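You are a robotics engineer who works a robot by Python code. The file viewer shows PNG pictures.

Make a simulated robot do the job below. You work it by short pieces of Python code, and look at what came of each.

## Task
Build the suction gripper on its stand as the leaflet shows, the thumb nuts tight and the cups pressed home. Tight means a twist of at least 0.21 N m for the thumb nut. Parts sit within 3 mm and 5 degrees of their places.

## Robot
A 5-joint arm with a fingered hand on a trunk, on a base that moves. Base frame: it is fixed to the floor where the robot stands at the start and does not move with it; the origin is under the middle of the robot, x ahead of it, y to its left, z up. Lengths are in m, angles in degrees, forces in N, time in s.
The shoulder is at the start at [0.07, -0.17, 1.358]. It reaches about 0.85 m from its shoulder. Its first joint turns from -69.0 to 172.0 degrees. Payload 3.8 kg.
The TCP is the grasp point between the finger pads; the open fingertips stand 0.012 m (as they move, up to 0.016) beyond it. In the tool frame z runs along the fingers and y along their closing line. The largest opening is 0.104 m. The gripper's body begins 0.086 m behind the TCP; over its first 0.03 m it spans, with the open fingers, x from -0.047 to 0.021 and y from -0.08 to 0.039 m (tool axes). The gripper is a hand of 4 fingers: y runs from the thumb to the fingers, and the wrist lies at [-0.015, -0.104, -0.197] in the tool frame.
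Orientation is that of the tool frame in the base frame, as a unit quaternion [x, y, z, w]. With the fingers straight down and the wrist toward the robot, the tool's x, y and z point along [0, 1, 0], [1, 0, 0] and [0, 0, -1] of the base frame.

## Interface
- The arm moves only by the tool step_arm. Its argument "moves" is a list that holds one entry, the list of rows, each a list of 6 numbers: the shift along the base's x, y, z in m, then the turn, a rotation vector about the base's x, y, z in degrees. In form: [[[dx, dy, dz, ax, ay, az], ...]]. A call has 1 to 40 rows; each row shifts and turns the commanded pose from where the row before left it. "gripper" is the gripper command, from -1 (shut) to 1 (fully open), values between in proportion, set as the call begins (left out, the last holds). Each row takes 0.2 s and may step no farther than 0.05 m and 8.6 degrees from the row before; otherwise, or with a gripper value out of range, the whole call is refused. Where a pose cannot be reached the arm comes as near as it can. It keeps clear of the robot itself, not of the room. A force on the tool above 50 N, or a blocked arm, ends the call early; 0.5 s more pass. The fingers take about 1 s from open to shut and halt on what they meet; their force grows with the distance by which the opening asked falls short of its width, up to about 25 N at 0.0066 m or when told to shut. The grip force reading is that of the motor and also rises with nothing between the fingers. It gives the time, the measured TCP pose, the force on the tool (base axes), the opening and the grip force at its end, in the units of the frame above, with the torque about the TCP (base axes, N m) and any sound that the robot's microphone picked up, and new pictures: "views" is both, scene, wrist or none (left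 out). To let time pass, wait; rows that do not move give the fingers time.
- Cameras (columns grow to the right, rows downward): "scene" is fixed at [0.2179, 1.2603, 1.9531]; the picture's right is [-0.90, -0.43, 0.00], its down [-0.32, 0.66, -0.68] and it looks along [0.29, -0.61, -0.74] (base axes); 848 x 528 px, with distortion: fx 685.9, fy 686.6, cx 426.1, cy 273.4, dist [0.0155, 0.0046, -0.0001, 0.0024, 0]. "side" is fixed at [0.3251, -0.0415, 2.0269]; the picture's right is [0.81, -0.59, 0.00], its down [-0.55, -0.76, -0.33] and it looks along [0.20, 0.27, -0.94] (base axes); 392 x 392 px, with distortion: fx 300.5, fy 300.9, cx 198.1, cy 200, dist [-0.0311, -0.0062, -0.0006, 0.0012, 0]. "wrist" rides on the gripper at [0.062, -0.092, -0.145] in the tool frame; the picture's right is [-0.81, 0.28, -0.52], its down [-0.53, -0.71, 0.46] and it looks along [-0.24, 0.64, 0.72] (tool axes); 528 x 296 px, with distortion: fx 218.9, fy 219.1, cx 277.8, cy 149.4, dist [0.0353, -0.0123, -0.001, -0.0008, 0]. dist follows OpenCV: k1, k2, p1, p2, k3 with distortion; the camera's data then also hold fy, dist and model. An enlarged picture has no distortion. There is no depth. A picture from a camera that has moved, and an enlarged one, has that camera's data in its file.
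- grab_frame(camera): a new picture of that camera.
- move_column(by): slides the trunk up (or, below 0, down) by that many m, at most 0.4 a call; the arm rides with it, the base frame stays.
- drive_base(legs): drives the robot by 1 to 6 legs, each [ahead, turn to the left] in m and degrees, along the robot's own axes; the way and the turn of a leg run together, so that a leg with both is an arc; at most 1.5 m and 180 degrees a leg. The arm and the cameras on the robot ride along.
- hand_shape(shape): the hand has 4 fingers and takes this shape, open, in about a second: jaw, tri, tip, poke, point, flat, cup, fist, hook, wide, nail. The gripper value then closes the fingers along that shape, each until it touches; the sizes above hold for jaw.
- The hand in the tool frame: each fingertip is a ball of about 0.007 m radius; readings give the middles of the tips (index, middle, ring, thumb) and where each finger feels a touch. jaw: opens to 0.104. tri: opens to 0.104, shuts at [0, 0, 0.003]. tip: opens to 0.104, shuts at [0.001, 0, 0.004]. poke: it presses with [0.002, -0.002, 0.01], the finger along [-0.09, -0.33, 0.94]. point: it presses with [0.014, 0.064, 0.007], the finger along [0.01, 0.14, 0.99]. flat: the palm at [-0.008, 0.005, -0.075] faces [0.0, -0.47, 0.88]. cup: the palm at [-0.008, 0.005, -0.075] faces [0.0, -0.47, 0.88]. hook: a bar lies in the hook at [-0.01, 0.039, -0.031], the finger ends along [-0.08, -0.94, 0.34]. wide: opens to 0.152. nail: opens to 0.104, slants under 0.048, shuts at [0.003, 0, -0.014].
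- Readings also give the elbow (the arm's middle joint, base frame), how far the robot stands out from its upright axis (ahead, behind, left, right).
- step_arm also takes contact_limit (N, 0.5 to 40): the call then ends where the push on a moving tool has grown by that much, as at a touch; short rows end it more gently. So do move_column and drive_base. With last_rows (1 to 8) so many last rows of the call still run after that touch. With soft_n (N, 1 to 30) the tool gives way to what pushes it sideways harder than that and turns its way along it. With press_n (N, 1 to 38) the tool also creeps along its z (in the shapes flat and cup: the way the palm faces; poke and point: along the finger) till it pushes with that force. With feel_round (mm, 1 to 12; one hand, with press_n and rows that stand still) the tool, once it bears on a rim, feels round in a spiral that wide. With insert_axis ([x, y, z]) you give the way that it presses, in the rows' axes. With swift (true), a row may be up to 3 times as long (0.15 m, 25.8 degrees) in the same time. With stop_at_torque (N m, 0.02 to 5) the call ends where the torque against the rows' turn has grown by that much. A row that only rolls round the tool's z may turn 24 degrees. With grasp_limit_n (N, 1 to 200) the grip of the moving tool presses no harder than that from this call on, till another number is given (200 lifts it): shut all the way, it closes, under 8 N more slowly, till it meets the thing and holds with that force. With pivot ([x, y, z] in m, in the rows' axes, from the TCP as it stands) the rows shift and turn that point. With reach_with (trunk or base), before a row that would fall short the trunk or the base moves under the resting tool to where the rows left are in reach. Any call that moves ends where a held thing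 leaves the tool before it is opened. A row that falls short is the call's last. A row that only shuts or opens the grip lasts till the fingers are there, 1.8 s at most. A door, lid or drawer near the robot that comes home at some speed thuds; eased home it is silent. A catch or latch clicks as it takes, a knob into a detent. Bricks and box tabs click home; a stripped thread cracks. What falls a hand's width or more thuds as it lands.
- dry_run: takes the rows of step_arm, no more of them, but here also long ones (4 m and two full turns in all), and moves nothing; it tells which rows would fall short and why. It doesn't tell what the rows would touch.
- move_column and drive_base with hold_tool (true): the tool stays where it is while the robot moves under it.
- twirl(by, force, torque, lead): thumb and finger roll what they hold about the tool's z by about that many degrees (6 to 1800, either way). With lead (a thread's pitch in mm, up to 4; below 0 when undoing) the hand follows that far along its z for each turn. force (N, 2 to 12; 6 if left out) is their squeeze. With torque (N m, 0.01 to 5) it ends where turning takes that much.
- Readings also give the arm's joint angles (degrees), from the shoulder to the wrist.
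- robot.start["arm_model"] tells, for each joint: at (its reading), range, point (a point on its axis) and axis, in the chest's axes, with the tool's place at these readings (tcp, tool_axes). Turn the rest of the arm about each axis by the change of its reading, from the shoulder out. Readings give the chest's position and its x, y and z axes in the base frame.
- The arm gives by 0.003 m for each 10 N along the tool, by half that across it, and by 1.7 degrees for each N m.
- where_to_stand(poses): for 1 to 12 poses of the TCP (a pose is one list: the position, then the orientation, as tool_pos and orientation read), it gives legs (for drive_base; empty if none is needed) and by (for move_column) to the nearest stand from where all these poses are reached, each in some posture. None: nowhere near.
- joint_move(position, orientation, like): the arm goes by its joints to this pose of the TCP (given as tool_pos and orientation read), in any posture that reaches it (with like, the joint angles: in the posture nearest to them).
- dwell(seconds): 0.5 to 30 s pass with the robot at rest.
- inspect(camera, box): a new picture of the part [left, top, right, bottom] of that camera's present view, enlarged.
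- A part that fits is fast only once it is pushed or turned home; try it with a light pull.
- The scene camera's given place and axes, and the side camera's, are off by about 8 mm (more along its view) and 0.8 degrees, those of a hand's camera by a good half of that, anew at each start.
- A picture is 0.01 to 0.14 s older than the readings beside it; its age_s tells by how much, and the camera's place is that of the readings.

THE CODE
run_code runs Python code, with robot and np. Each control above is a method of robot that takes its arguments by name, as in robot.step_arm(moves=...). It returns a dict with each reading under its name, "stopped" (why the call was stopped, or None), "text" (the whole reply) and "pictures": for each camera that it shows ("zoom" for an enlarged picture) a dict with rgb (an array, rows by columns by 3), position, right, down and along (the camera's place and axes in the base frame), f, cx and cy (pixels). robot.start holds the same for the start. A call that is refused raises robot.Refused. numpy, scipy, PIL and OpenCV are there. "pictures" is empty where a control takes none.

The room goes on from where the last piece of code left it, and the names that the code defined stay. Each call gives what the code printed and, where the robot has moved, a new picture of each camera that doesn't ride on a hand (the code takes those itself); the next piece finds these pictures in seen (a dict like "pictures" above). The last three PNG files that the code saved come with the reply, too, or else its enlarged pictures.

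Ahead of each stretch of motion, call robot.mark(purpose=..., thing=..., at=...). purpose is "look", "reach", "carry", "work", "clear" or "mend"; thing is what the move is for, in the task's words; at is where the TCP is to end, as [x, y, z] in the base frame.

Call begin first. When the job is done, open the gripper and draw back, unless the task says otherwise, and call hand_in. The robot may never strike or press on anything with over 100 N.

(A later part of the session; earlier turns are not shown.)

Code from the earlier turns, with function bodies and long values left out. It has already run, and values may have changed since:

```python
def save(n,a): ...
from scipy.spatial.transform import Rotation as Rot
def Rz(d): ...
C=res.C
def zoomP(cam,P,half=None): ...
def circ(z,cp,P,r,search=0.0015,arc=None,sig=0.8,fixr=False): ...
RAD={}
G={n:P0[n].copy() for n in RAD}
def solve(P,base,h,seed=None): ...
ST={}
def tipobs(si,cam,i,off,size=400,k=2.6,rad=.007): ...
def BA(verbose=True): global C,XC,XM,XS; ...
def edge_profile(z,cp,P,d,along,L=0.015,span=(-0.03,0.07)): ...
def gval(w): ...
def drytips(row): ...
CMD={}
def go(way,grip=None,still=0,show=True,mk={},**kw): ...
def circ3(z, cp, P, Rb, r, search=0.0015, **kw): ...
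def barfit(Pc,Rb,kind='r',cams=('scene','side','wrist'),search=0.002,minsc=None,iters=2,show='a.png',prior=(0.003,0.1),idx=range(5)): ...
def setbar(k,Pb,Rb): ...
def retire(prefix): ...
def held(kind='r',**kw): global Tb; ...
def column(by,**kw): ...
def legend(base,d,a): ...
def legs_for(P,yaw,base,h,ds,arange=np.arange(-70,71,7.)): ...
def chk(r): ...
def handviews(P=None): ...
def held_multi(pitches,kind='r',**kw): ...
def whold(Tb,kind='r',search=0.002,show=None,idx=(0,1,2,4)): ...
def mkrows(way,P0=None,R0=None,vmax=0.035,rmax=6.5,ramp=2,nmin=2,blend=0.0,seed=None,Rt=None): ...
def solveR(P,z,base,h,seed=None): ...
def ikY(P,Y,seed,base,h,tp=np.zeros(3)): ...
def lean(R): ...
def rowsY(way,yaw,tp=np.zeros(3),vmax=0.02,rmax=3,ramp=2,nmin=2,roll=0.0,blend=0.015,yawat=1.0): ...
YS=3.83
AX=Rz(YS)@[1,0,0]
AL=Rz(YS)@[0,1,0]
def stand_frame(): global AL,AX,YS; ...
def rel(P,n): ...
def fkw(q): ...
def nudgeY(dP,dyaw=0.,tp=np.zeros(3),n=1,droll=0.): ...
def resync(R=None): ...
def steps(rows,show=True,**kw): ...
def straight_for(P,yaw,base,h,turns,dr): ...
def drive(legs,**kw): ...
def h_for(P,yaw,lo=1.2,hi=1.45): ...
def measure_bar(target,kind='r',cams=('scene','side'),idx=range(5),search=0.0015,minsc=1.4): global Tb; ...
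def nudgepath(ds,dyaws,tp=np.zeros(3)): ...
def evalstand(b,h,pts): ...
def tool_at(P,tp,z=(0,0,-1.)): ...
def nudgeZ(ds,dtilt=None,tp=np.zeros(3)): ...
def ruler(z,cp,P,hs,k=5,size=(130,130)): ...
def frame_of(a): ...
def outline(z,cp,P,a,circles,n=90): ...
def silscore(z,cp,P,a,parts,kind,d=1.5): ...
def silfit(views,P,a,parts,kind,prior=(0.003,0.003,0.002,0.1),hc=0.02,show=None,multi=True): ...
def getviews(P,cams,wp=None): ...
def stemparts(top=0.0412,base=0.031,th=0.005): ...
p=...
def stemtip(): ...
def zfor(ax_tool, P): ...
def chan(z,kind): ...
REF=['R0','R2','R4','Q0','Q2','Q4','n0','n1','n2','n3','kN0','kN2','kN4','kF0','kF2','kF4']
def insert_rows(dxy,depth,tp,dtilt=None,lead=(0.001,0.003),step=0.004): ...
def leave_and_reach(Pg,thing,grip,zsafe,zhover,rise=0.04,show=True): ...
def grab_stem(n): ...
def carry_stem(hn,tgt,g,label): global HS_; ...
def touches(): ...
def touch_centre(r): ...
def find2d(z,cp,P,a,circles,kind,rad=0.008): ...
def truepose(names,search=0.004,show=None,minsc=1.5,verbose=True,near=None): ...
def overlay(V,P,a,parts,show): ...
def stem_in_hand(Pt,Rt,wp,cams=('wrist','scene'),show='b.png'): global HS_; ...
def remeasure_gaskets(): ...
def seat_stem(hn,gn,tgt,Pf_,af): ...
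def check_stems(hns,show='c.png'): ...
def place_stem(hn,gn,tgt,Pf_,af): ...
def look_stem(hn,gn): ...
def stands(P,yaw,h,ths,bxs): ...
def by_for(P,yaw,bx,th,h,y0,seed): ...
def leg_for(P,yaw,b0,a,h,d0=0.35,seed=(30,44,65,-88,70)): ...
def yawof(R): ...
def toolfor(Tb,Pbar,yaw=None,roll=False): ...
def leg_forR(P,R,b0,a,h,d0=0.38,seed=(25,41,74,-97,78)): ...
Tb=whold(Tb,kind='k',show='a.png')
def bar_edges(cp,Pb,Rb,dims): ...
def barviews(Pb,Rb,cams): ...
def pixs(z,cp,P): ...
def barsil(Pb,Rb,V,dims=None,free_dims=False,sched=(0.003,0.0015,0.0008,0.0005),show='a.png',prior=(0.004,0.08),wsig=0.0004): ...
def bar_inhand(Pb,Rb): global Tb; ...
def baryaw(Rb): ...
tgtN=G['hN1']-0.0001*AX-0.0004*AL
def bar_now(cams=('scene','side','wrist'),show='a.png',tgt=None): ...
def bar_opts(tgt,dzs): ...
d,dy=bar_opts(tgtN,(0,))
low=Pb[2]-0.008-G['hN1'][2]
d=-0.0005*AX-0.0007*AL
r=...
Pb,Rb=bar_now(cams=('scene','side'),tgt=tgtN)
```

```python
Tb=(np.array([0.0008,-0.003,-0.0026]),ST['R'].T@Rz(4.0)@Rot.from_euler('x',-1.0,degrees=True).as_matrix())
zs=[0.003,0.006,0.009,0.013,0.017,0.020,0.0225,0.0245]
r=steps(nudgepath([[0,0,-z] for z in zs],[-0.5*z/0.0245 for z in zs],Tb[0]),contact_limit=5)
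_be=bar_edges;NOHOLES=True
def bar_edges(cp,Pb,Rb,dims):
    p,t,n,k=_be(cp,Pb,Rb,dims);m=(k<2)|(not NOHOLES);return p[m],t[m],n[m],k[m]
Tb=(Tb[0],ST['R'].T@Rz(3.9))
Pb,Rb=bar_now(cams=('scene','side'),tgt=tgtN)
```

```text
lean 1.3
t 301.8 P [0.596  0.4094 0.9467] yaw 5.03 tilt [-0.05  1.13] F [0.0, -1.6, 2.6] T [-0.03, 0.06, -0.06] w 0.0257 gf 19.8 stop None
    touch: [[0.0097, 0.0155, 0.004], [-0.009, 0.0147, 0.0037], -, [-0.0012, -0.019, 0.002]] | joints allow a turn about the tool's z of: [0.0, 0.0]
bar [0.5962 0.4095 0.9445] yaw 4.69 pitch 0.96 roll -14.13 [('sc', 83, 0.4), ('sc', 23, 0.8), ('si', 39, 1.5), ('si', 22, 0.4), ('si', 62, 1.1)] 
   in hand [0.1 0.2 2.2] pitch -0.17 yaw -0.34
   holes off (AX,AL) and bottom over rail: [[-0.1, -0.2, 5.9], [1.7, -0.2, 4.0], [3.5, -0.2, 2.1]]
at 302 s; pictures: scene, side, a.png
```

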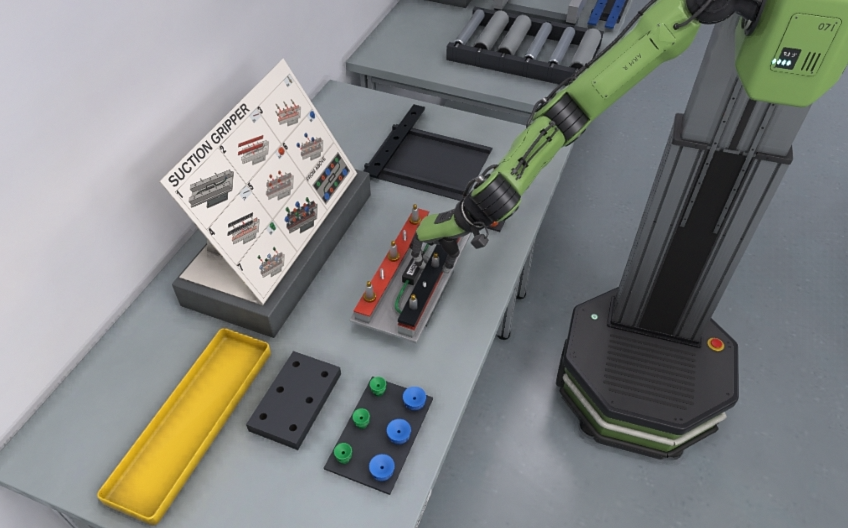

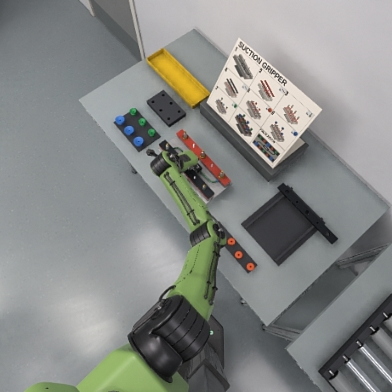

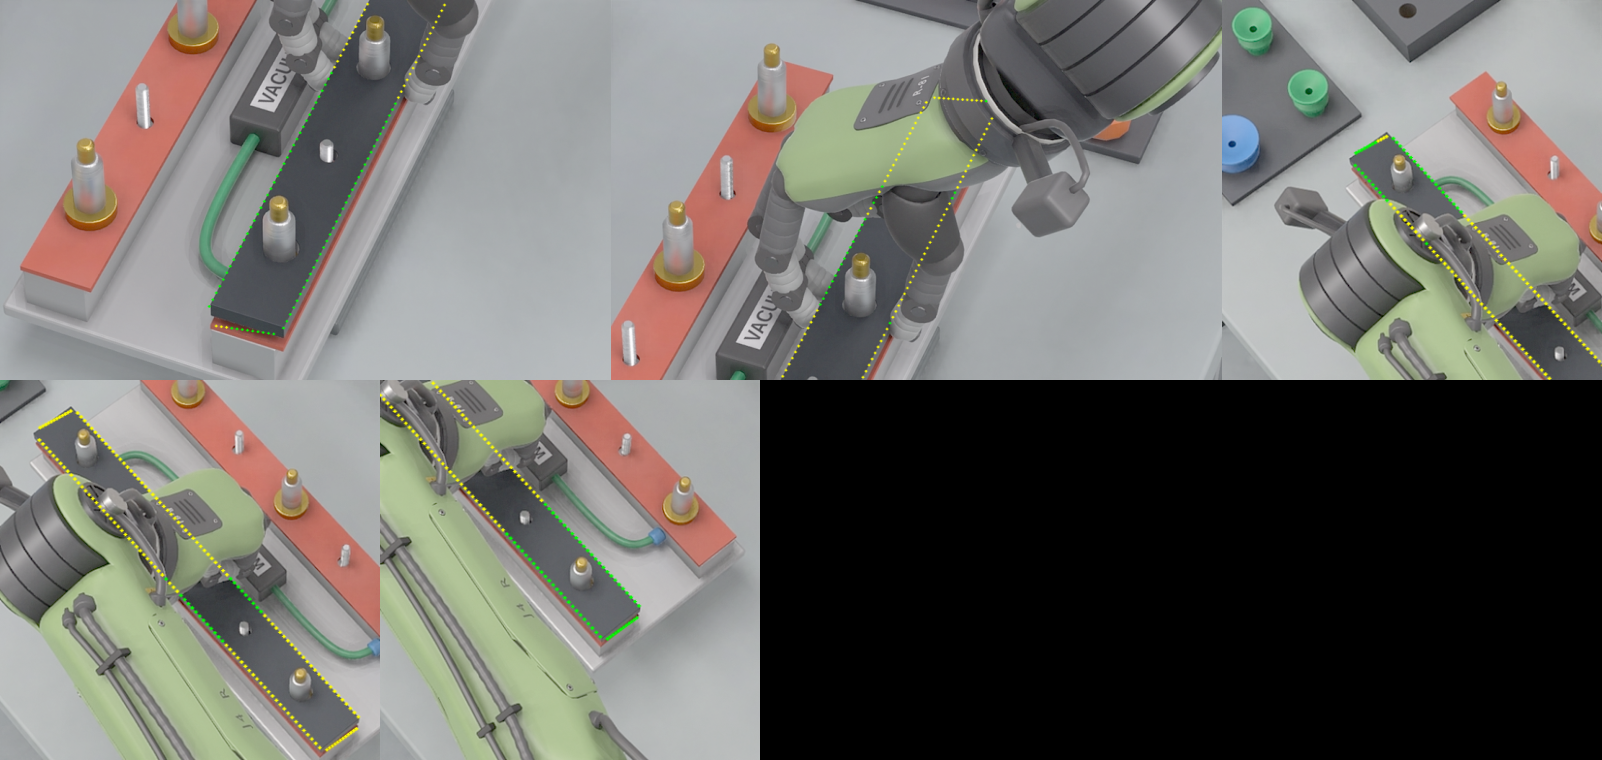

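```python
for k in ('kN0','kN2','kN4'):
    if k in REF:REF.remove(k)
robot.mark(purpose='clear',thing='first black bar',at=[CMD['P'][0],CMD['P'][1],1.015])
chk(steps([[0]*6],gripper=gval(0.047)))
chk(go([np.r_[CMD['P'][:2],1.015]],mk=dict(vmax=.03)))
for k in ('kF0','kF2','kF4'):
    z=zoomP('scene',G[k]);c,r_,sc=circ(z,C['scene'],G[k],RAD[k],search=0.002);print(k,((c-G[k])*1e3).round(1),round(sc,1))
Pk=G['kF2']+[0,0,-0.002]
for a in(-14,-11,-8,-5):
    for h in(1.19,1.23):
        d,bb,m,q,Pc,el,dh=leg_for(Pk,3.4,ST['base'],a,h,-0.33,[52,50,30,-67,50]);print(a,h,round(d,3),np.round(bb,3),round(m),q.round(0),round(dh,3))
        if h==1.23:
            for a2 in (6,9,12):
                d2,b2,m2,q2,Pc2,el2,dh2=leg_for(np.r_[G['hF1'][:2],1.01],YS,bb,a2,h+0.137,0.35);print('      then',a2,round(d2,3),np.round(b2,3),round(m2),(Rz(bb[2])@Pc2+[bb[0],bb[1],0]).round(3)[:2])
z=zoomP('scene',G['hN1']);save('a.png',z['rgb'])
```

```text
t 303.5 P [0.5961 0.4099 0.9463] yaw 5.03 tilt [-0.05  1.13] F [-0.3, 0.4, -0.1] T [0.03, 0.03, -0.01] w 0.0465 gf 0.0 stop None
    mean force: [0.03, -0.04, 0.31] | joints allow a turn about the tool's z of: [0.0, 0.0]
t 305.0 P [0.5951 0.4071 1.0153] yaw -1.30 tilt [0. 0.] F [-0.4, 0.7, 0.1] T [-0.01, 0.04, -0.02] w 0.0464 gf 0.0 stop None
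    joints allow a turn about the tool's z of: [0.0, 0.0]
    aim [0.5952 0.4083 1.015 ] yaw -1.34 err [-0.1 -1.2  0.3] rows 5 margin 11
kF0 [-0.1  0.1  0. ] 1.8
kF2 [ 0.1 -0.1  0. ] 2.0
kF4 [0. 0. 0.] 1.5
-14 1.19 -0.31 [ 0.124 -0.458 84.731] -99 [ 74.  49.  -1. -43.  21.] -0.857
-14 1.23 -0.295 [ 0.124 -0.444 84.731] -99 [ 59.  48.  12. -50.  39.] 0.372
      then 6 0.343 [ 0.137 -0.101 90.731] 19 [0.72  0.013]
      then 9 0.313 [ 0.128 -0.131 93.731] 23 [0.757 0.01 ]
      then 12 0.287 [ 0.12  -0.157 96.731] 28 [ 0.793 -0.   ]
-11 1.19 -0.312 [ 0.132 -0.461 87.731] 21 [ 57.  51.  23. -62.  45.] 0.1
-11 1.23 -0.307 [ 0.132 -0.456 87.731] -99 [ 67.  51.  -1. -41.  30.] -0.604
      then 6 0.325 [ 0.128 -0.131 93.731] 23 [0.741 0.031]
      then 9 0.299 [ 0.12  -0.157 96.731] 28 [0.777 0.022]
      then 12 0.278 [ 0.114 -0.178 99.731] 32 [0.812 0.008]
-8 1.19 -0.332 [ 0.142 -0.479 90.731] 19 [ 57.  52.  21. -62.  46.] 0.118
-8 1.23 -0.319 [ 0.141 -0.466 90.731] 12 [ 56.  52.  14. -54.  48.] 0.393
      then 6 0.31 [ 0.121 -0.157 96.731] 27 [0.759 0.045]
      then 9 0.289 [ 0.114 -0.178 99.731] 32 [0.795 0.032]
      then 12 0.273 [  0.109  -0.196 102.731] 36 [0.829 0.013]
-5 1.19 -0.351 [ 0.153 -0.498 93.731] 17 [ 57.  54.  19. -61.  48.] 0.137
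-5 1.23 -0.337 [ 0.151 -0.484 93.731] 10 [ 56.  53.  12. -53.  49.] 0.155
      then 6 0.308 [ 0.115 -0.178 99.731] 32 [0.777 0.048]
      then 9 0.291 [  0.109  -0.196 102.731] 36 [0.813 0.031]
      then 12 0.279 [  0.104  -0.209 105.731] 33 [0.847 0.008]
at 305 s; pictures: scene, side, a.png
```

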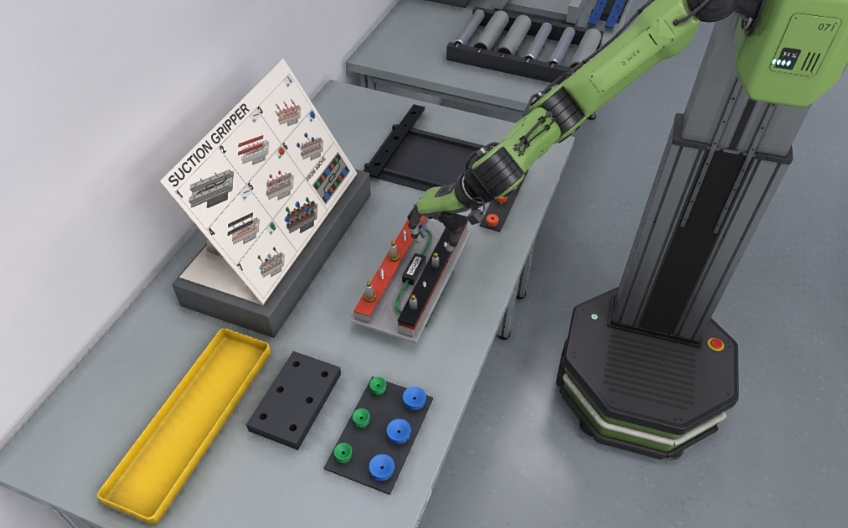

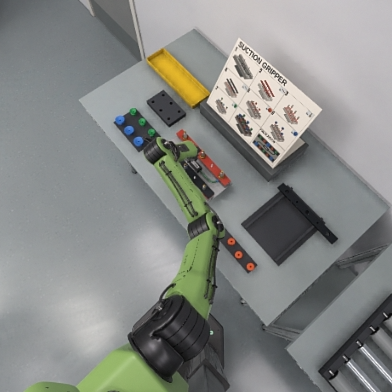

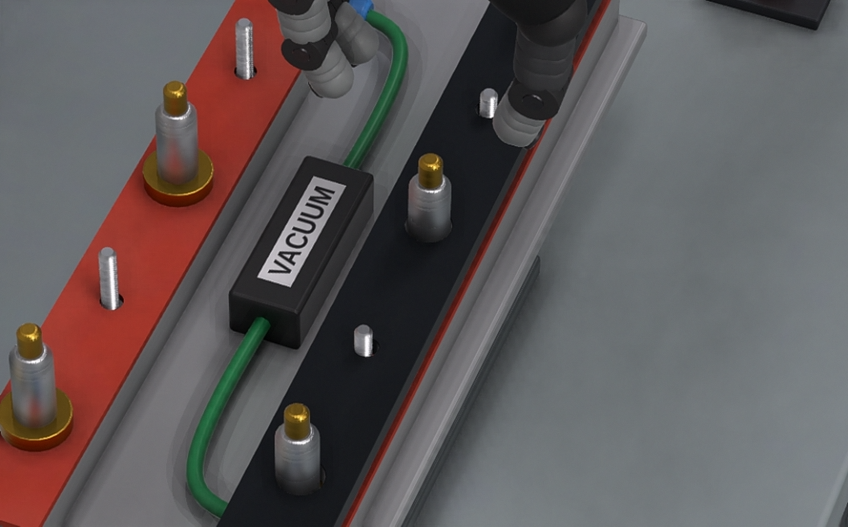

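```python
robot.mark(purpose='reach',thing='second black bar',at=Pk.tolist())
b1=legend(ST['base'],-0.16,6)
d,bb,m,q,Pc,el,dh=leg_for(Pk,3.4,b1,-11,1.20,-0.2,[52,50,30,-67,50]);print(np.round(b1,3),d,np.round(bb,3),m,q.round(0),dh)
assert m>18 and bb[0]<0.186
chk(drive([[-0.16,6],[d,-11]]))
for h in (1.14,1.17,1.20,1.23,1.26):print(h,solve(Pk,ST['base'],h,q))
```

```text
[  0.147  -0.306 104.731] -0.2199588585150652 [ 0.182 -0.522 93.731] 24.556364462209284 [ 52.  51.  27. -66.  52.] 0.08612461959171469
t 307.5 P [ 0.7094 -0.0119  1.0166] yaw -5.84 tilt [0.02 0.32] F [0.8, -0.4, 0.6] T [0.03, -0.01, 0.01] w 0.0464 gf 0.0 stop None
    base [ 0.1856 -0.5289 94.106 ] 1.369 cmd-read [-1.6  3.1 -1.6]
1.14 (array([ 54.5316,  53.1335,  34.5688, -75.8244,  50.4936]), np.float64(2.655335256461484), np.float64(32.56877575917192), array([ 0.4668, -0.746 , -0.2671]))
1.17 (array([ 53.2596,  52.0901,  30.8323, -71.1547,  51.6661]), np.float64(2.998647972634785), np.float64(28.832289831013547), array([ 0.4668, -0.746 , -0.2971]))
1.2 (array([ 52.8267,  51.0234,  25.8527, -65.1489,  51.3255]), np.float64(4.6063057212949445), np.float64(23.85270916561802), array([ 0.4668, -0.746 , -0.3271]))
1.23 (array([ 54.0557,  50.0112,  18.2534, -56.6915,  48.3745]), np.float64(8.17132475934693), np.float64(16.253433199646015), array([ 0.4668, -0.746 , -0.3571]))
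1.26 (array([ 60.0821,  49.2832,   2.9377, -41.7258,  38.7789]), np.float64(16.298479157063014), -99, array([ 0.4668, -0.746 , -0.3871]))
at 308 s; pictures: scene, side
```

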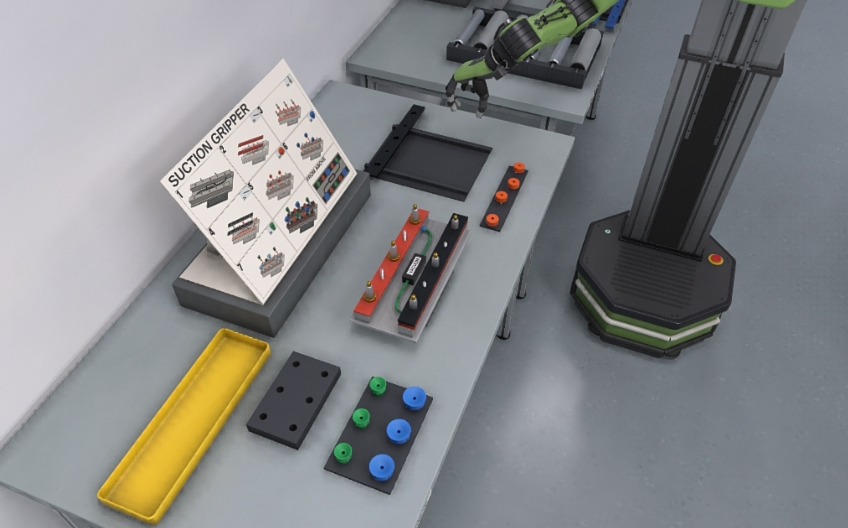

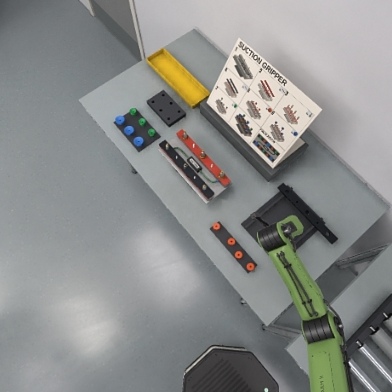

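```python
hs=1.188;up_=ST['h']-hs
chk(go([Pk+[0,0,up_]],mk=dict(vmax=.04,rmax=8)))
chk(column(-(up_-0.022),contact_limit=None) if False else column(-(up_-0.022)))
KF=['kF0','kF1','kF2','kF4']
Pt,Rt=truepose(KF,show='a.png',minsc=1.3)
g=(G['kF2']-Pt)@Rt;print('bar in tool',(g*1e3).round(1),'yaw',yawof(Rt))
save('b.png',handviews())
```

```text
t 309.5 P [ 0.8965 -0.0087  1.0542] yaw 3.65 tilt [ 0.25 -0.24] F [0.1, 0.0, -0.7] T [-0.04, -0.02, -0.02] w 0.0464 gf 0.1 stop None
    joints allow a turn about the tool's z of: [0.0, 0.0]
    aim [ 0.8963 -0.0099  1.0539] yaw 3.79 err [0.2 1.2 0.3] rows 7 margin 12
t 312.0 P [ 0.8973 -0.0096  0.8955] yaw 3.49 tilt [ 0.17 -0.16] F [-1.2, 0.4, -0.3] T [-0.03, -0.01, 0.04] w 0.0464 gf 0.0 stop None
    h 1.2087 cmd-read [ 0.1 -0.  -1.2]
true [ 0.8978 -0.0097  0.8959] d(mm) [ 0.5 -0.1  0.4] drot [ 0.01 -0.   -0.09] n 4 rms 0.4 true-cmd [ 0.4 -0.   1.6]
bar in tool [-0.1 -1.6 21. ] yaw 3.400641580676472
at 312 s; pictures: scene, side, a.png, b.png
```

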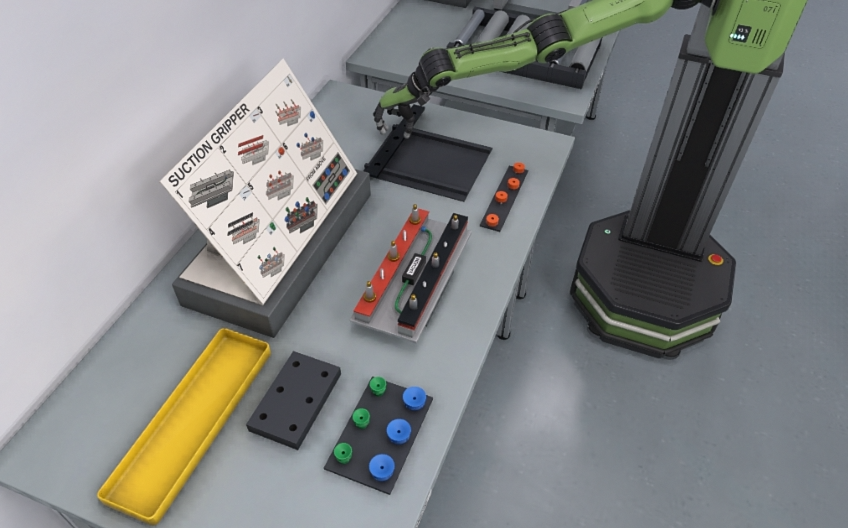

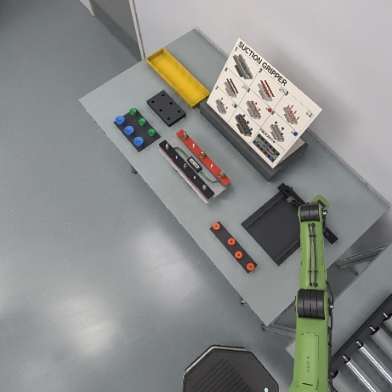

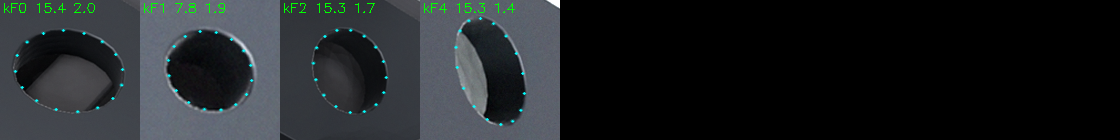

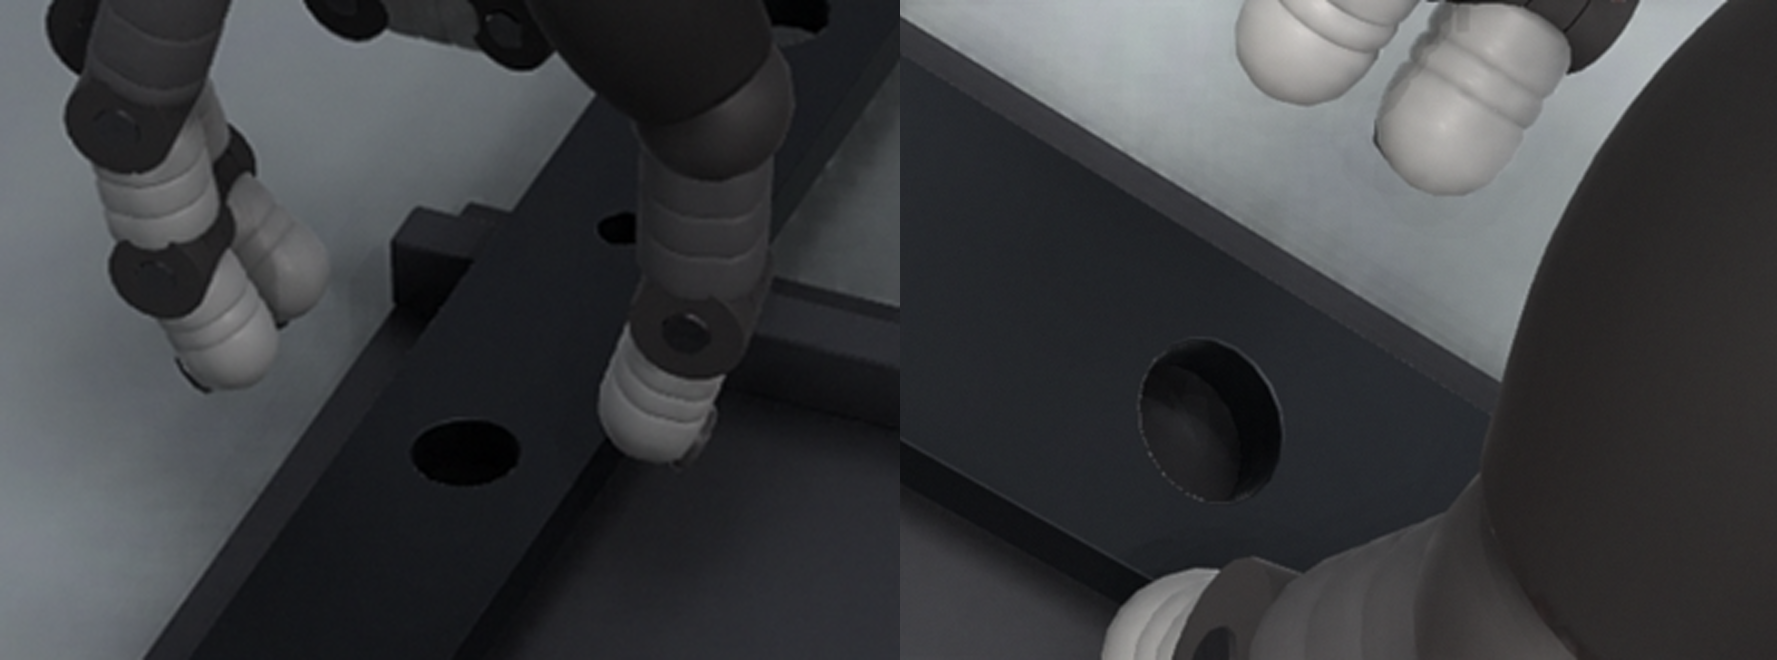

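```python
chk(column(-(g[2]+0.0024),contact_limit=4))
Pt,Rt=truepose(KF,minsc=1.3);g=(G['kF2']-Pt)@Rt;print('bar in tool',(g*1e3).round(1))
assert -0.0042<g[2]<-0.001
chk(steps([[0]*6],gripper=-1,grasp_limit_n=200))
NOHOLES=False
def wbar(show=None):
    P0,R0=ST['P']+ST['R']@Tb[0],ST['R']@Tb[1]
    Pb,Rb=barsil(P0,R0,barviews(P0,R0,('wrist',)),show=show,sched=(0.005,0.003,0.0015,0.0008));bar_inhand(Pb,Rb);return Pb,Rb
Tb=(g,Rt.T@Rz(3.4));Tb=whold(Tb,kind='k',show='a.png')
robot.mark(purpose='carry',thing='second black bar onto the far rail',at=(G['hF1']+[0,0,0.014]).tolist())
chk(column(0.03))
Tb=whold(Tb,kind='k',show='a.png');print(ST['fingertips'])
```

```text
t 313.9 P [ 0.8975 -0.0091  0.8722] yaw 3.49 tilt [ 0.17 -0.32] F [0.9, 0.6, -0.2] T [0.0, 0.03, 0.0] w 0.0464 gf 0.0 stop None
    h 1.1889 cmd-read [-0.1 -0.5 -1.4]
true [ 0.8984 -0.0074  0.8721] d(mm) [ 0.9  1.7 -0.1] drot [ 0.01  0.   -0.  ] n 4 rms 0.7 true-cmd [1.  2.2 1.3]
bar in tool [-2.3 -2.3 -2.7]
t 315.4 P [ 0.8975 -0.009   0.8719] yaw 3.49 tilt [ 0.17 -0.32] F [1.0, -0.6, 0.6] T [0.0, 0.0, -0.02] w 0.0259 gf 25.1 stop None
    mean force: [0.15, -0.02, 0.12] | touch: [[0.0088, 0.0163, 0.0045], [-0.0081, 0.0163, 0.004], -, [0.0001, -0.0167, 0.0027]] | joints allow a turn about the tool's z of: [0.0, 0.0]
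bar [ 0.8958 -0.0117  0.8749] yaw 3.43 pitch(+y end up) 0.04 n 4 res [-0.  -0.   0.1  0.1 -0.1 -0.1  0.   0. ]
   in hand [-2.6 -1.8 -3. ] pitch 0.37 yaw -0.05
t 316.5 P [ 0.8976 -0.0096  0.8994] yaw 3.49 tilt [ 0.01 -0.49] F [0.1, -0.2, -2.1] T [0.0, 0.0, -0.01] w 0.0254 gf 25.2 stop None
    touch: [[0.0087, 0.0171, 0.0039], [-0.0077, 0.016, 0.0048], -, [0.0003, -0.017, 0.0032]]
    h 1.2147 cmd-read [-0.2  0.   1.4]
bar [ 0.8976 -0.011   0.9027] yaw 4.03 pitch(+y end up) 1.13 n 4 res [-0.   0.  -0.1  0.1  0.1 -0.3 -0.   0.1]
   in hand [-1.4 -0.  -3.3] pitch 1.62 yaw 0.54
[[0.0089, 0.021, 0.0041], [-0.0081, 0.0207, 0.0048], [-0.025, -0.0035, -0.0655], [-0.0007, -0.0231, 0.0022]]
at 316 s; pictures: scene, side, a.png
```

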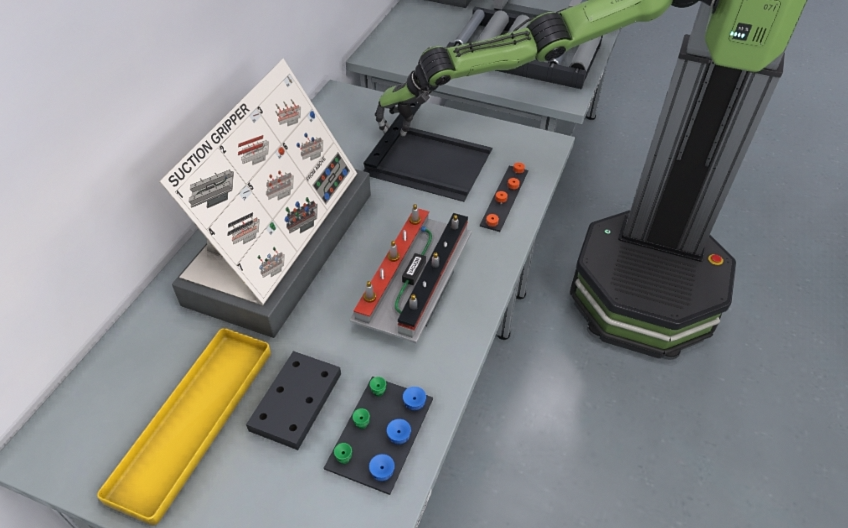

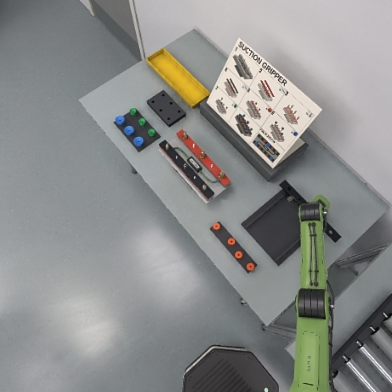

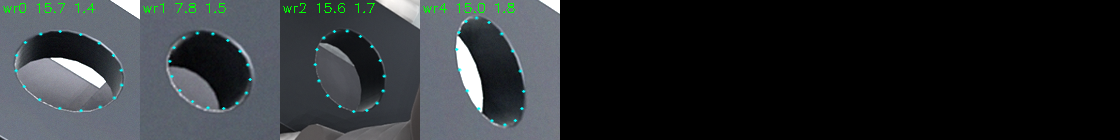

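```python
chk(column(0.112))
Pb,Rb=wbar()
tgtF=G['hF1']+0.0002*AX+0.0004*AL
def nominal(Tb):
    ay=Tb[1][:,1];p=np.arcsin(-ay[2]);a=np.array([np.cos(p),0,-np.sin(p)]);x=np.array([0,1.,0]);return (Tb[0],np.c_[x,a,np.cross(x,a)])
Pt_,R_=toolfor(nominal(Tb),np.r_[tgtF[:2],Pb[2]])
for a in (2,4,6):
    d,b,m,q=leg_forR(Pt_,R_,ST['base'],a,ST['h'],0.36,(33,44,62,-92,70));print(a,round(d,3),np.round(b,3),round(m),q.round(0),fkw(q)[0].round(3))
d,b,m,q=leg_forR(Pt_,R_,ST['base'],4,ST['h'],0.36,(33,44,62,-92,70));Pn,Rn=fkw(q)
assert m>12
chk(go([Pn],mk=dict(vmax=.03,rmax=6,Rt=Rn[:,2])))
Pb,Rb=wbar('a.png');print(ST['fingertips'])
```

```text
t 318.3 P [ 0.8979 -0.0097  1.0119] yaw 3.49 tilt [-0.07 -0.41] F [-0.1, 0.1, -1.9] T [0.01, -0.01, 0.02] w 0.0254 gf 25.0 stop None
    touch: [[0.0091, 0.0169, 0.0041], [-0.0079, 0.0167, 0.0042], -, [-0.0002, -0.017, 0.0027]]
    h 1.3289 cmd-read [-0.5  0.1  0.9]
bar [ 0.8973 -0.0109  1.0155] yaw 4.06 pitch 1.00 roll 0.20 [('wr', 51, 0.1), ('wr', 35, 0.1), ('wr', 41, 0.1), ('wr', 72, 0.1)] 
   in hand [-1.2 -0.7 -3.6] pitch 1.40 yaw 0.57
2 0.382 [ 0.152 -0.143 96.106] 15 [  34.   43.   71. -100.   69.] [0.736 0.018 1.012]
4 0.365 [ 0.147 -0.161 98.106] 18 [ 36.  44.  66. -97.  68.] [0.761 0.016 1.012]
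6 0.35 [  0.143  -0.177 100.106] 21 [ 38.  46.  60. -94.  68.] [0.786 0.011 1.012]
t 320.2 P [0.7614 0.0154 1.0115] yaw 0.00 tilt [ 0.16 -1.13] F [-0.4, -0.7, -2.6] T [0.01, -0.03, 0.0] w 0.0247 gf 24.8 stop None
    touch: [[0.0086, 0.0172, 0.0048], [-0.0077, 0.0156, 0.0046], -, [0.0021, -0.0171, 0.0027]] | joints allow a turn about the tool's z of: [0.0, 0.0]
    aim [0.761  0.0159 1.0119] yaw -0.19 err [ 0.4 -0.5 -0.4] rows 7 margin 18
bar [0.7608 0.0146 1.0153] yaw -1.15 pitch 0.38 roll 0.71 [('wr', 53, 0.1), ('wr', 34, 0.1), ('wr', 43, 0.1), ('wr', 70, 0.1)] 
   in hand [-0.9 -0.6 -3.8] pitch 1.52 yaw -1.16
[[0.0089, 0.021, 0.0041], [-0.0081, 0.0207, 0.0048], [-0.025, -0.0035, -0.0655], [0.0023, -0.0225, 0.0027]]
at 320 s; pictures: scene, side, a.png
```

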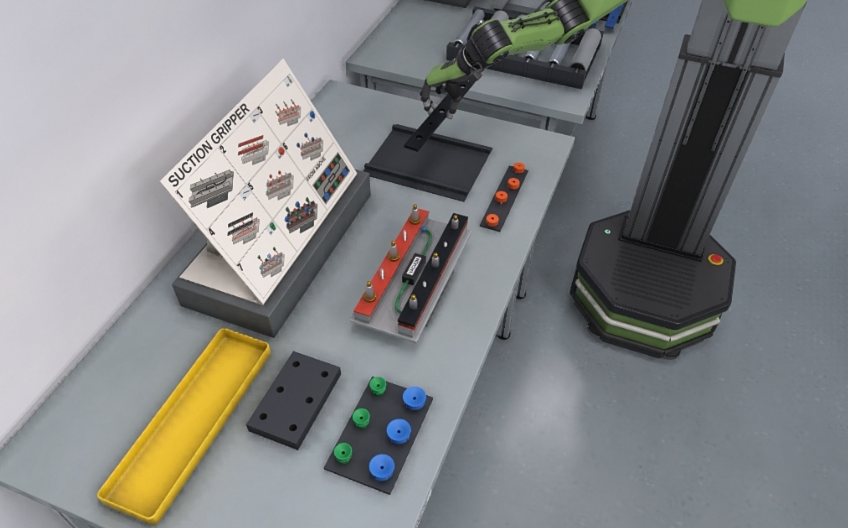

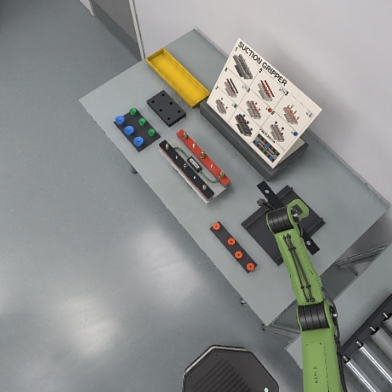

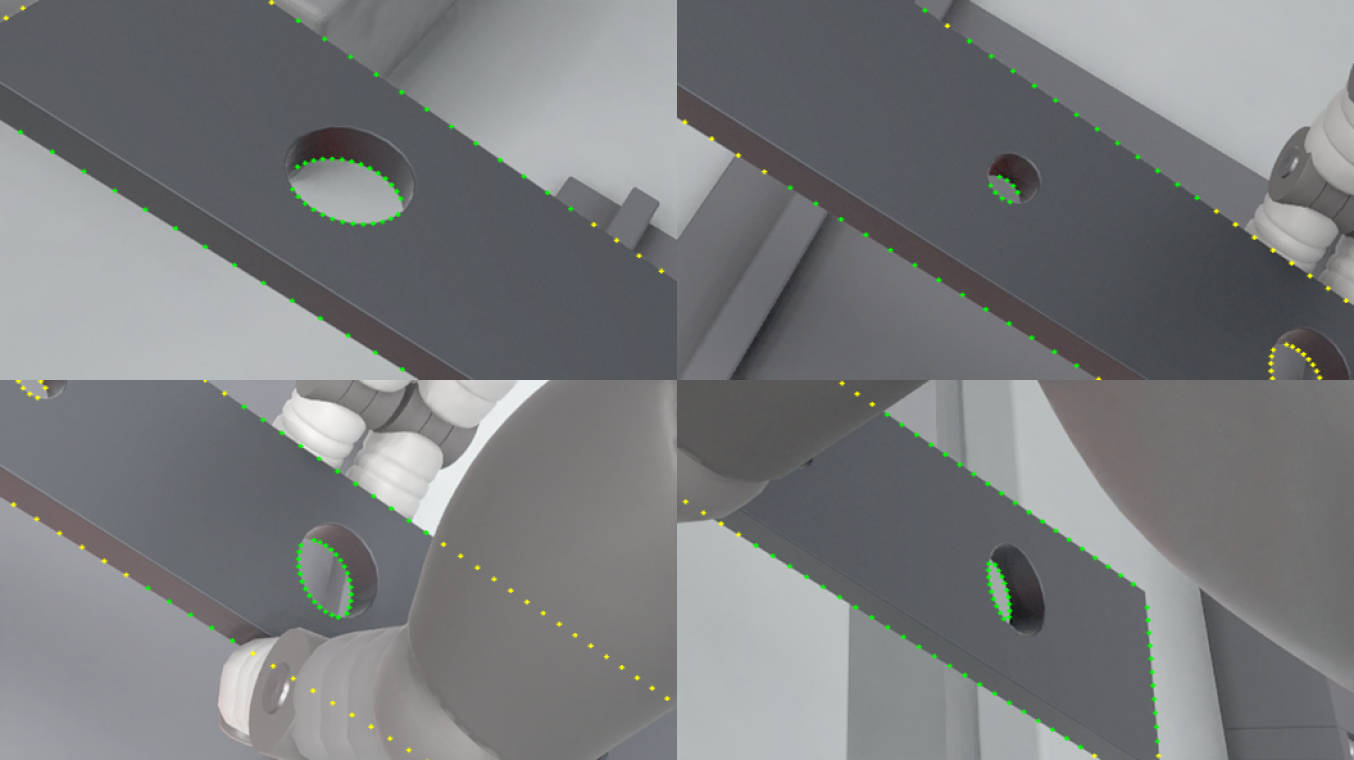

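```python
Pt_,R_=toolfor(nominal(Tb),np.r_[tgtF[:2],Pb[2]-0.016],YS+0.3)
d,b,m,q=leg_forR(Pt_,R_,ST['base'],4,ST['h'],0.36,(33,44,62,-92,70));print(d,np.round(b,3),m)
chk(drive([[d,4]]))
wbar();Pb,Rb=bar_now(cams=('scene','side'),tgt=tgtF);d,dy=bar_opts(tgtF,(-0.018,0));print(ST['fingertips'])
```

```text
0.3660911342621527 [ 0.147 -0.161 98.106] 20.22497025961971
t 323.0 P [0.6789 0.4224 1.0129] yaw 4.30 tilt [ 0.21 -1.29] F [0.6, 0.6, -1.7] T [0.01, -0.02, -0.01] w 0.0247 gf 24.7 stop None
    touch: [[0.0097, 0.017, 0.0038], [-0.0077, 0.0169, 0.004], -, [0.0011, -0.0176, 0.0025]]
    base [ 0.1443 -0.162  98.5344] 1.3288 cmd-read [-0.7 -1.1 -0.4]
bar [0.6782 0.4209 1.0156] yaw 4.17 pitch 0.14 roll 0.52 [('wr', 52, 0.1), ('wr', 33, 0.0), ('wr', 41, 0.1), ('wr', 64, 0.1)] 
   in hand [-1.6 -0.8 -2.7] pitch 1.44 yaw -0.13
bar [0.6767 0.4218 1.0152] yaw 3.99 pitch 0.14 roll 0.68 [('sc', 128, 0.3), ('sc', 45, 0.5), ('si', 29, 4.4), ('si', 47, 0.5), ('si', 102, 0.4)] 
   in hand [-0.4 -2.2 -2.3] pitch 1.44 yaw -0.31
   holes off (AX,AL) and bottom over rail: [[-5.6, 5.8, 74.7], [-5.3, 5.8, 74.4], [-5.0, 5.8, 74.1]]
dz -0.018 pitch -0.73 m 21
dz 0 pitch -1.05 m 18
[[0.0089, 0.021, 0.0041], [-0.0081, 0.0207, 0.0048], [-0.025, -0.0035, -0.0655], [0.0013, -0.0214, 0.0028]]
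at 323 s; pictures: scene, side, a.png
```

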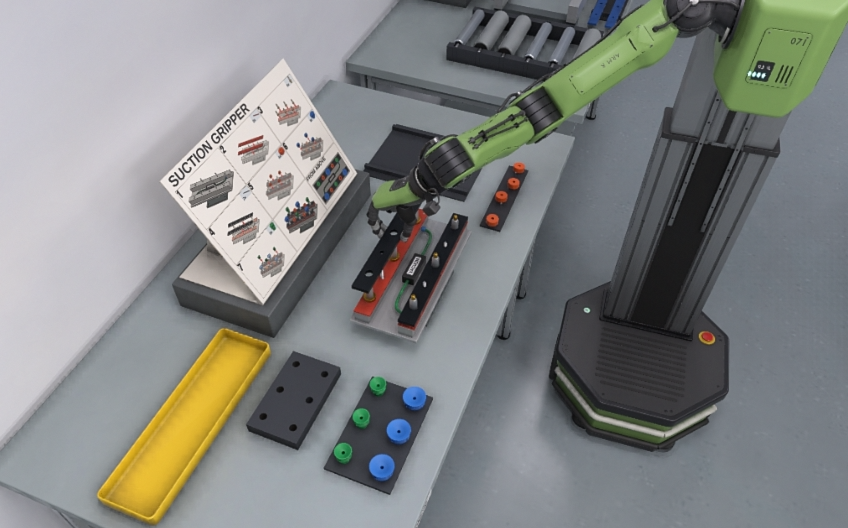

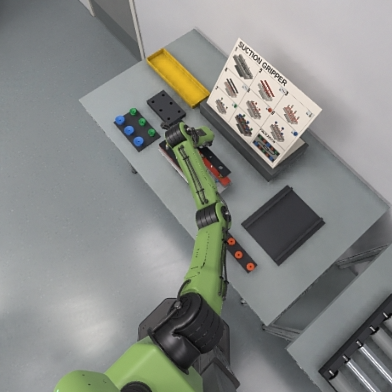

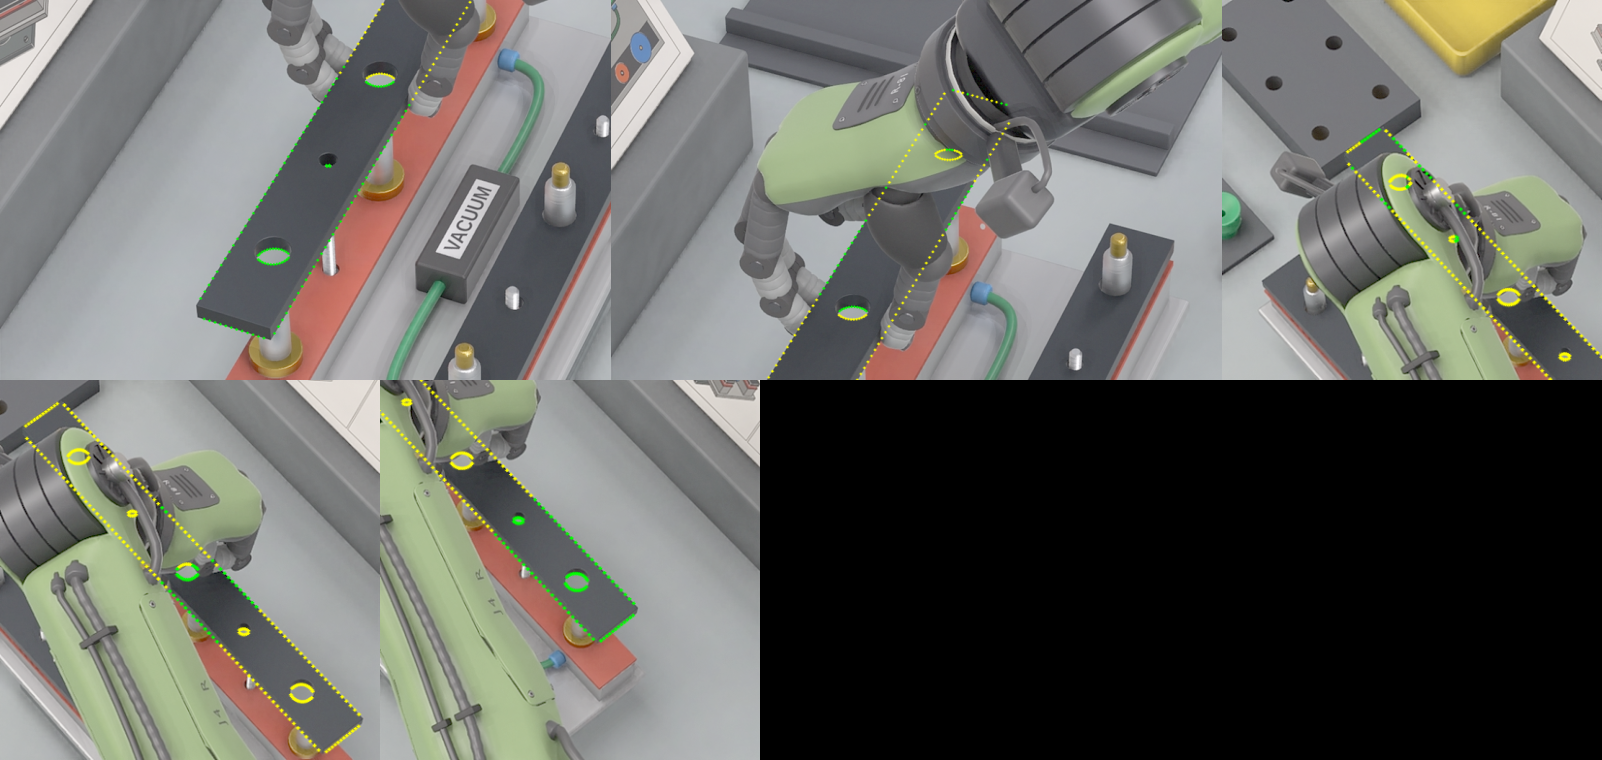

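```python
chk(steps(nudgepath([d*0.35+[0,0,-0.005],d*0.8+[0,0,-0.013],d+[0,0,-0.019],d+[0,0,-0.0205]],[dy*.35,dy*.8,dy,dy],Tb[0])))
wbar();Pb,Rb=bar_now(cams=('scene','side'),tgt=tgtF);d,dy=bar_opts(tgtF,(-0.018,0));print(ST['fingertips'])
```

```text
lean -2.0
t 324.2 P [0.6851 0.416  0.9928] yaw 4.30 tilt [ 0.16 -2.02] F [0.2, -0.1, -1.8] T [-0.02, 0.01, -0.03] w 0.0247 gf 24.7 stop None
    touch: [[0.0098, 0.0169, 0.0036], [-0.0082, 0.0174, 0.0038], -, [0.0012, -0.0167, 0.0039]] | joints allow a turn about the tool's z of: [0.0, 0.0]
bar [0.6842 0.4153 0.9956] yaw 3.95 pitch -0.73 roll 0.52 [('wr', 56, 0.1), ('wr', 35, 0.0), ('wr', 41, 0.1), ('wr', 63, 0.1)] 
   in hand [-0.7 -0.9 -2.7] pitch 1.30 yaw -0.35
bar [0.6827 0.4158 0.9952] yaw 3.82 pitch -0.74 roll 0.57 [('sc', 128, 0.4), ('sc', 41, 0.5), ('si', 34, 0.6), ('si', 47, 0.8), ('si', 102, 0.3)] 
   in hand [-0.1 -2.5 -2.4] pitch 1.28 yaw -0.48
   holes off (AX,AL) and bottom over rail: [[0.2, -0.8, 53.0], [0.2, -0.8, 54.5], [0.2, -0.8, 56.0]]
dz -0.018 pitch -0.04 m 24
dz 0 pitch -0.58 m 21
[[0.0089, 0.021, 0.0041], [-0.0081, 0.0207, 0.0048], [-0.025, -0.0035, -0.0655], [0.0013, -0.0214, 0.0028]]
at 324 s; pictures: scene, side, a.png
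```

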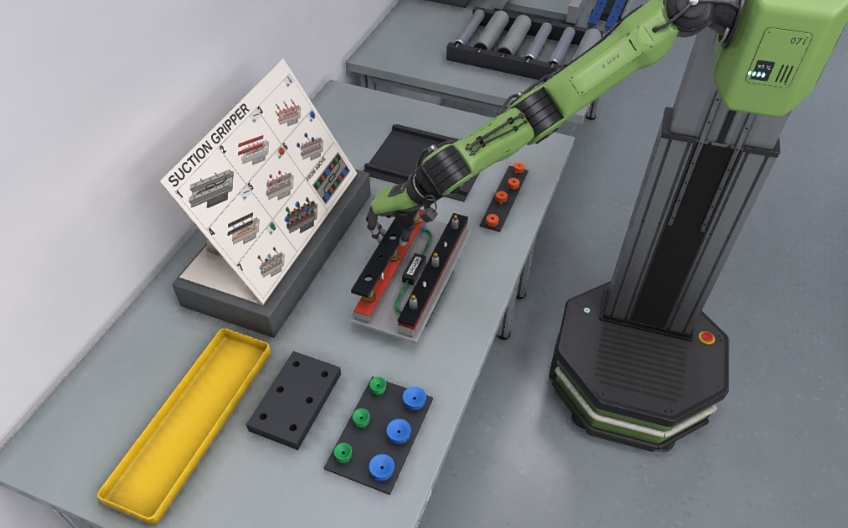

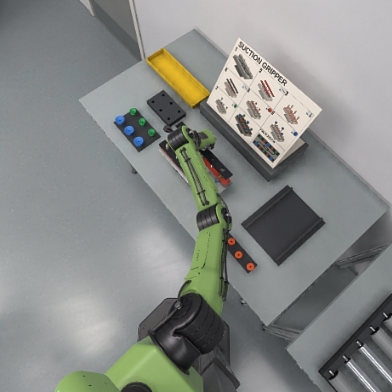

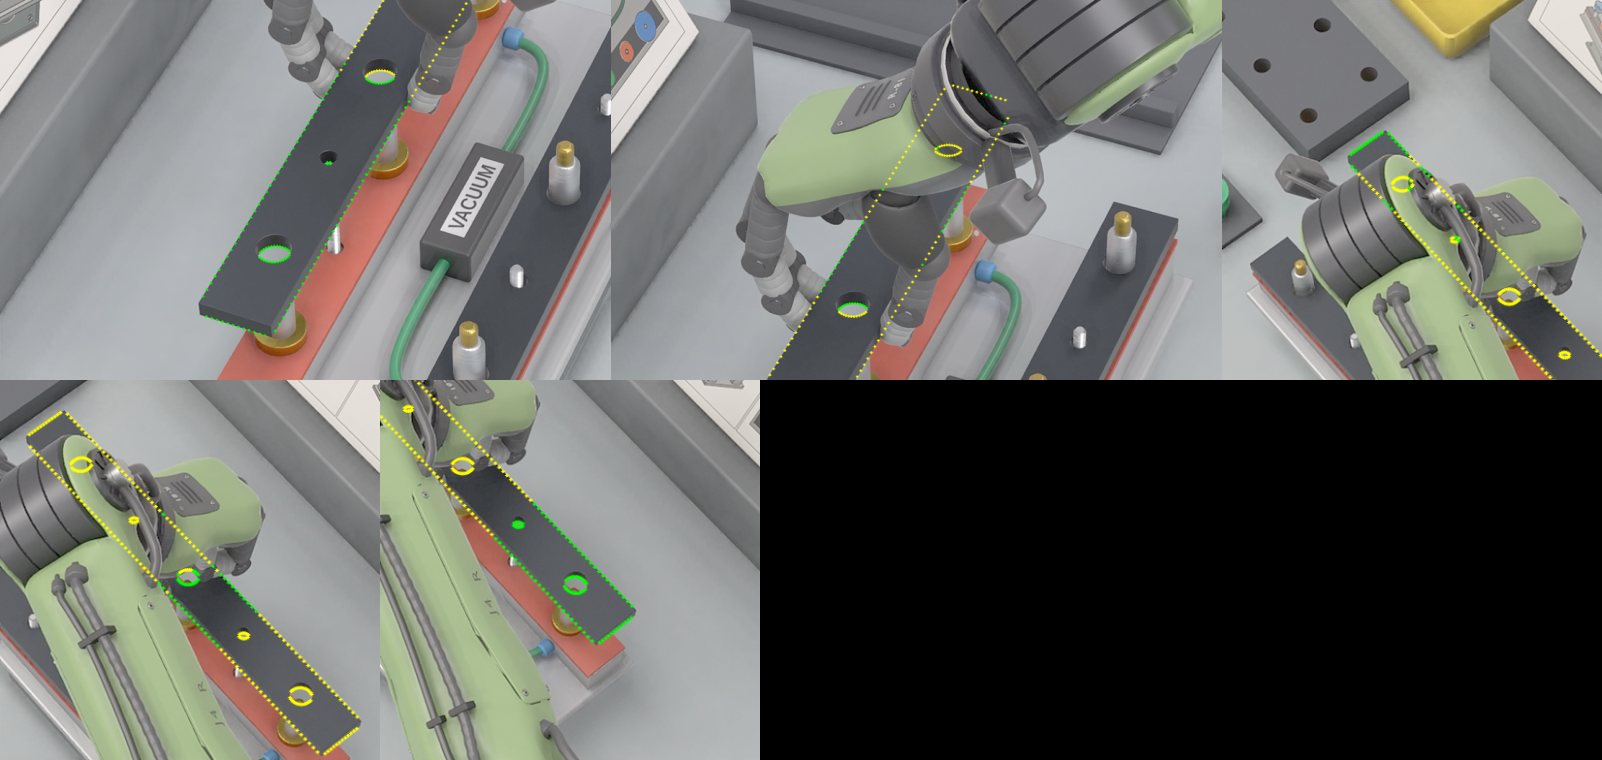

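```python
zs=[0.004,0.009,0.013,0.017,0.021,0.024]
r=steps(nudgepath([d*min(1,(i+1)/2)+[0,0,-z] for i,z in enumerate(zs)],[0]*len(zs),Tb[0]),contact_limit=4.5)
NOHOLES=True
Pb,Rb=wbar('a.png');print([ (np.array([(p:=Pb+Rb@[0,y,-0.008]-tgtF-AL*y)@AX,p@AL,p[2]])*1e3).round(1).tolist() for y in (0.115,0,-0.115)])
```

```text
lean -1.2
t 325.7 P [0.6834 0.4164 0.9683] yaw 4.21 tilt [ 0.36 -0.96] F [0.6, 0.4, -1.9] T [0.06, 0.01, 0.01] w 0.0245 gf 25.1 stop None
    touch: [[0.0099, 0.0169, 0.0036], [-0.0088, 0.0164, 0.0043], -, [0.0, -0.0168, 0.0029]] | joints allow a turn about the tool's z of: [0.0, 0.0]
bar [0.6818 0.4135 0.9715] yaw 4.10 pitch 0.01 roll 0.42 [('wr', 31, 0.1), ('wr', 26, 0.0), ('wr', 16, 0.1), ('wr', 46, 0.1)] 
   in hand [-2.8 -1.8 -3.1] pitch 1.00 yaw -0.11
[[-1.4, -2.9, 30.7], [-0.9, -2.9, 30.7], [-0.3, -2.9, 30.7]]
at 326 s; pictures: scene, side, a.png
```

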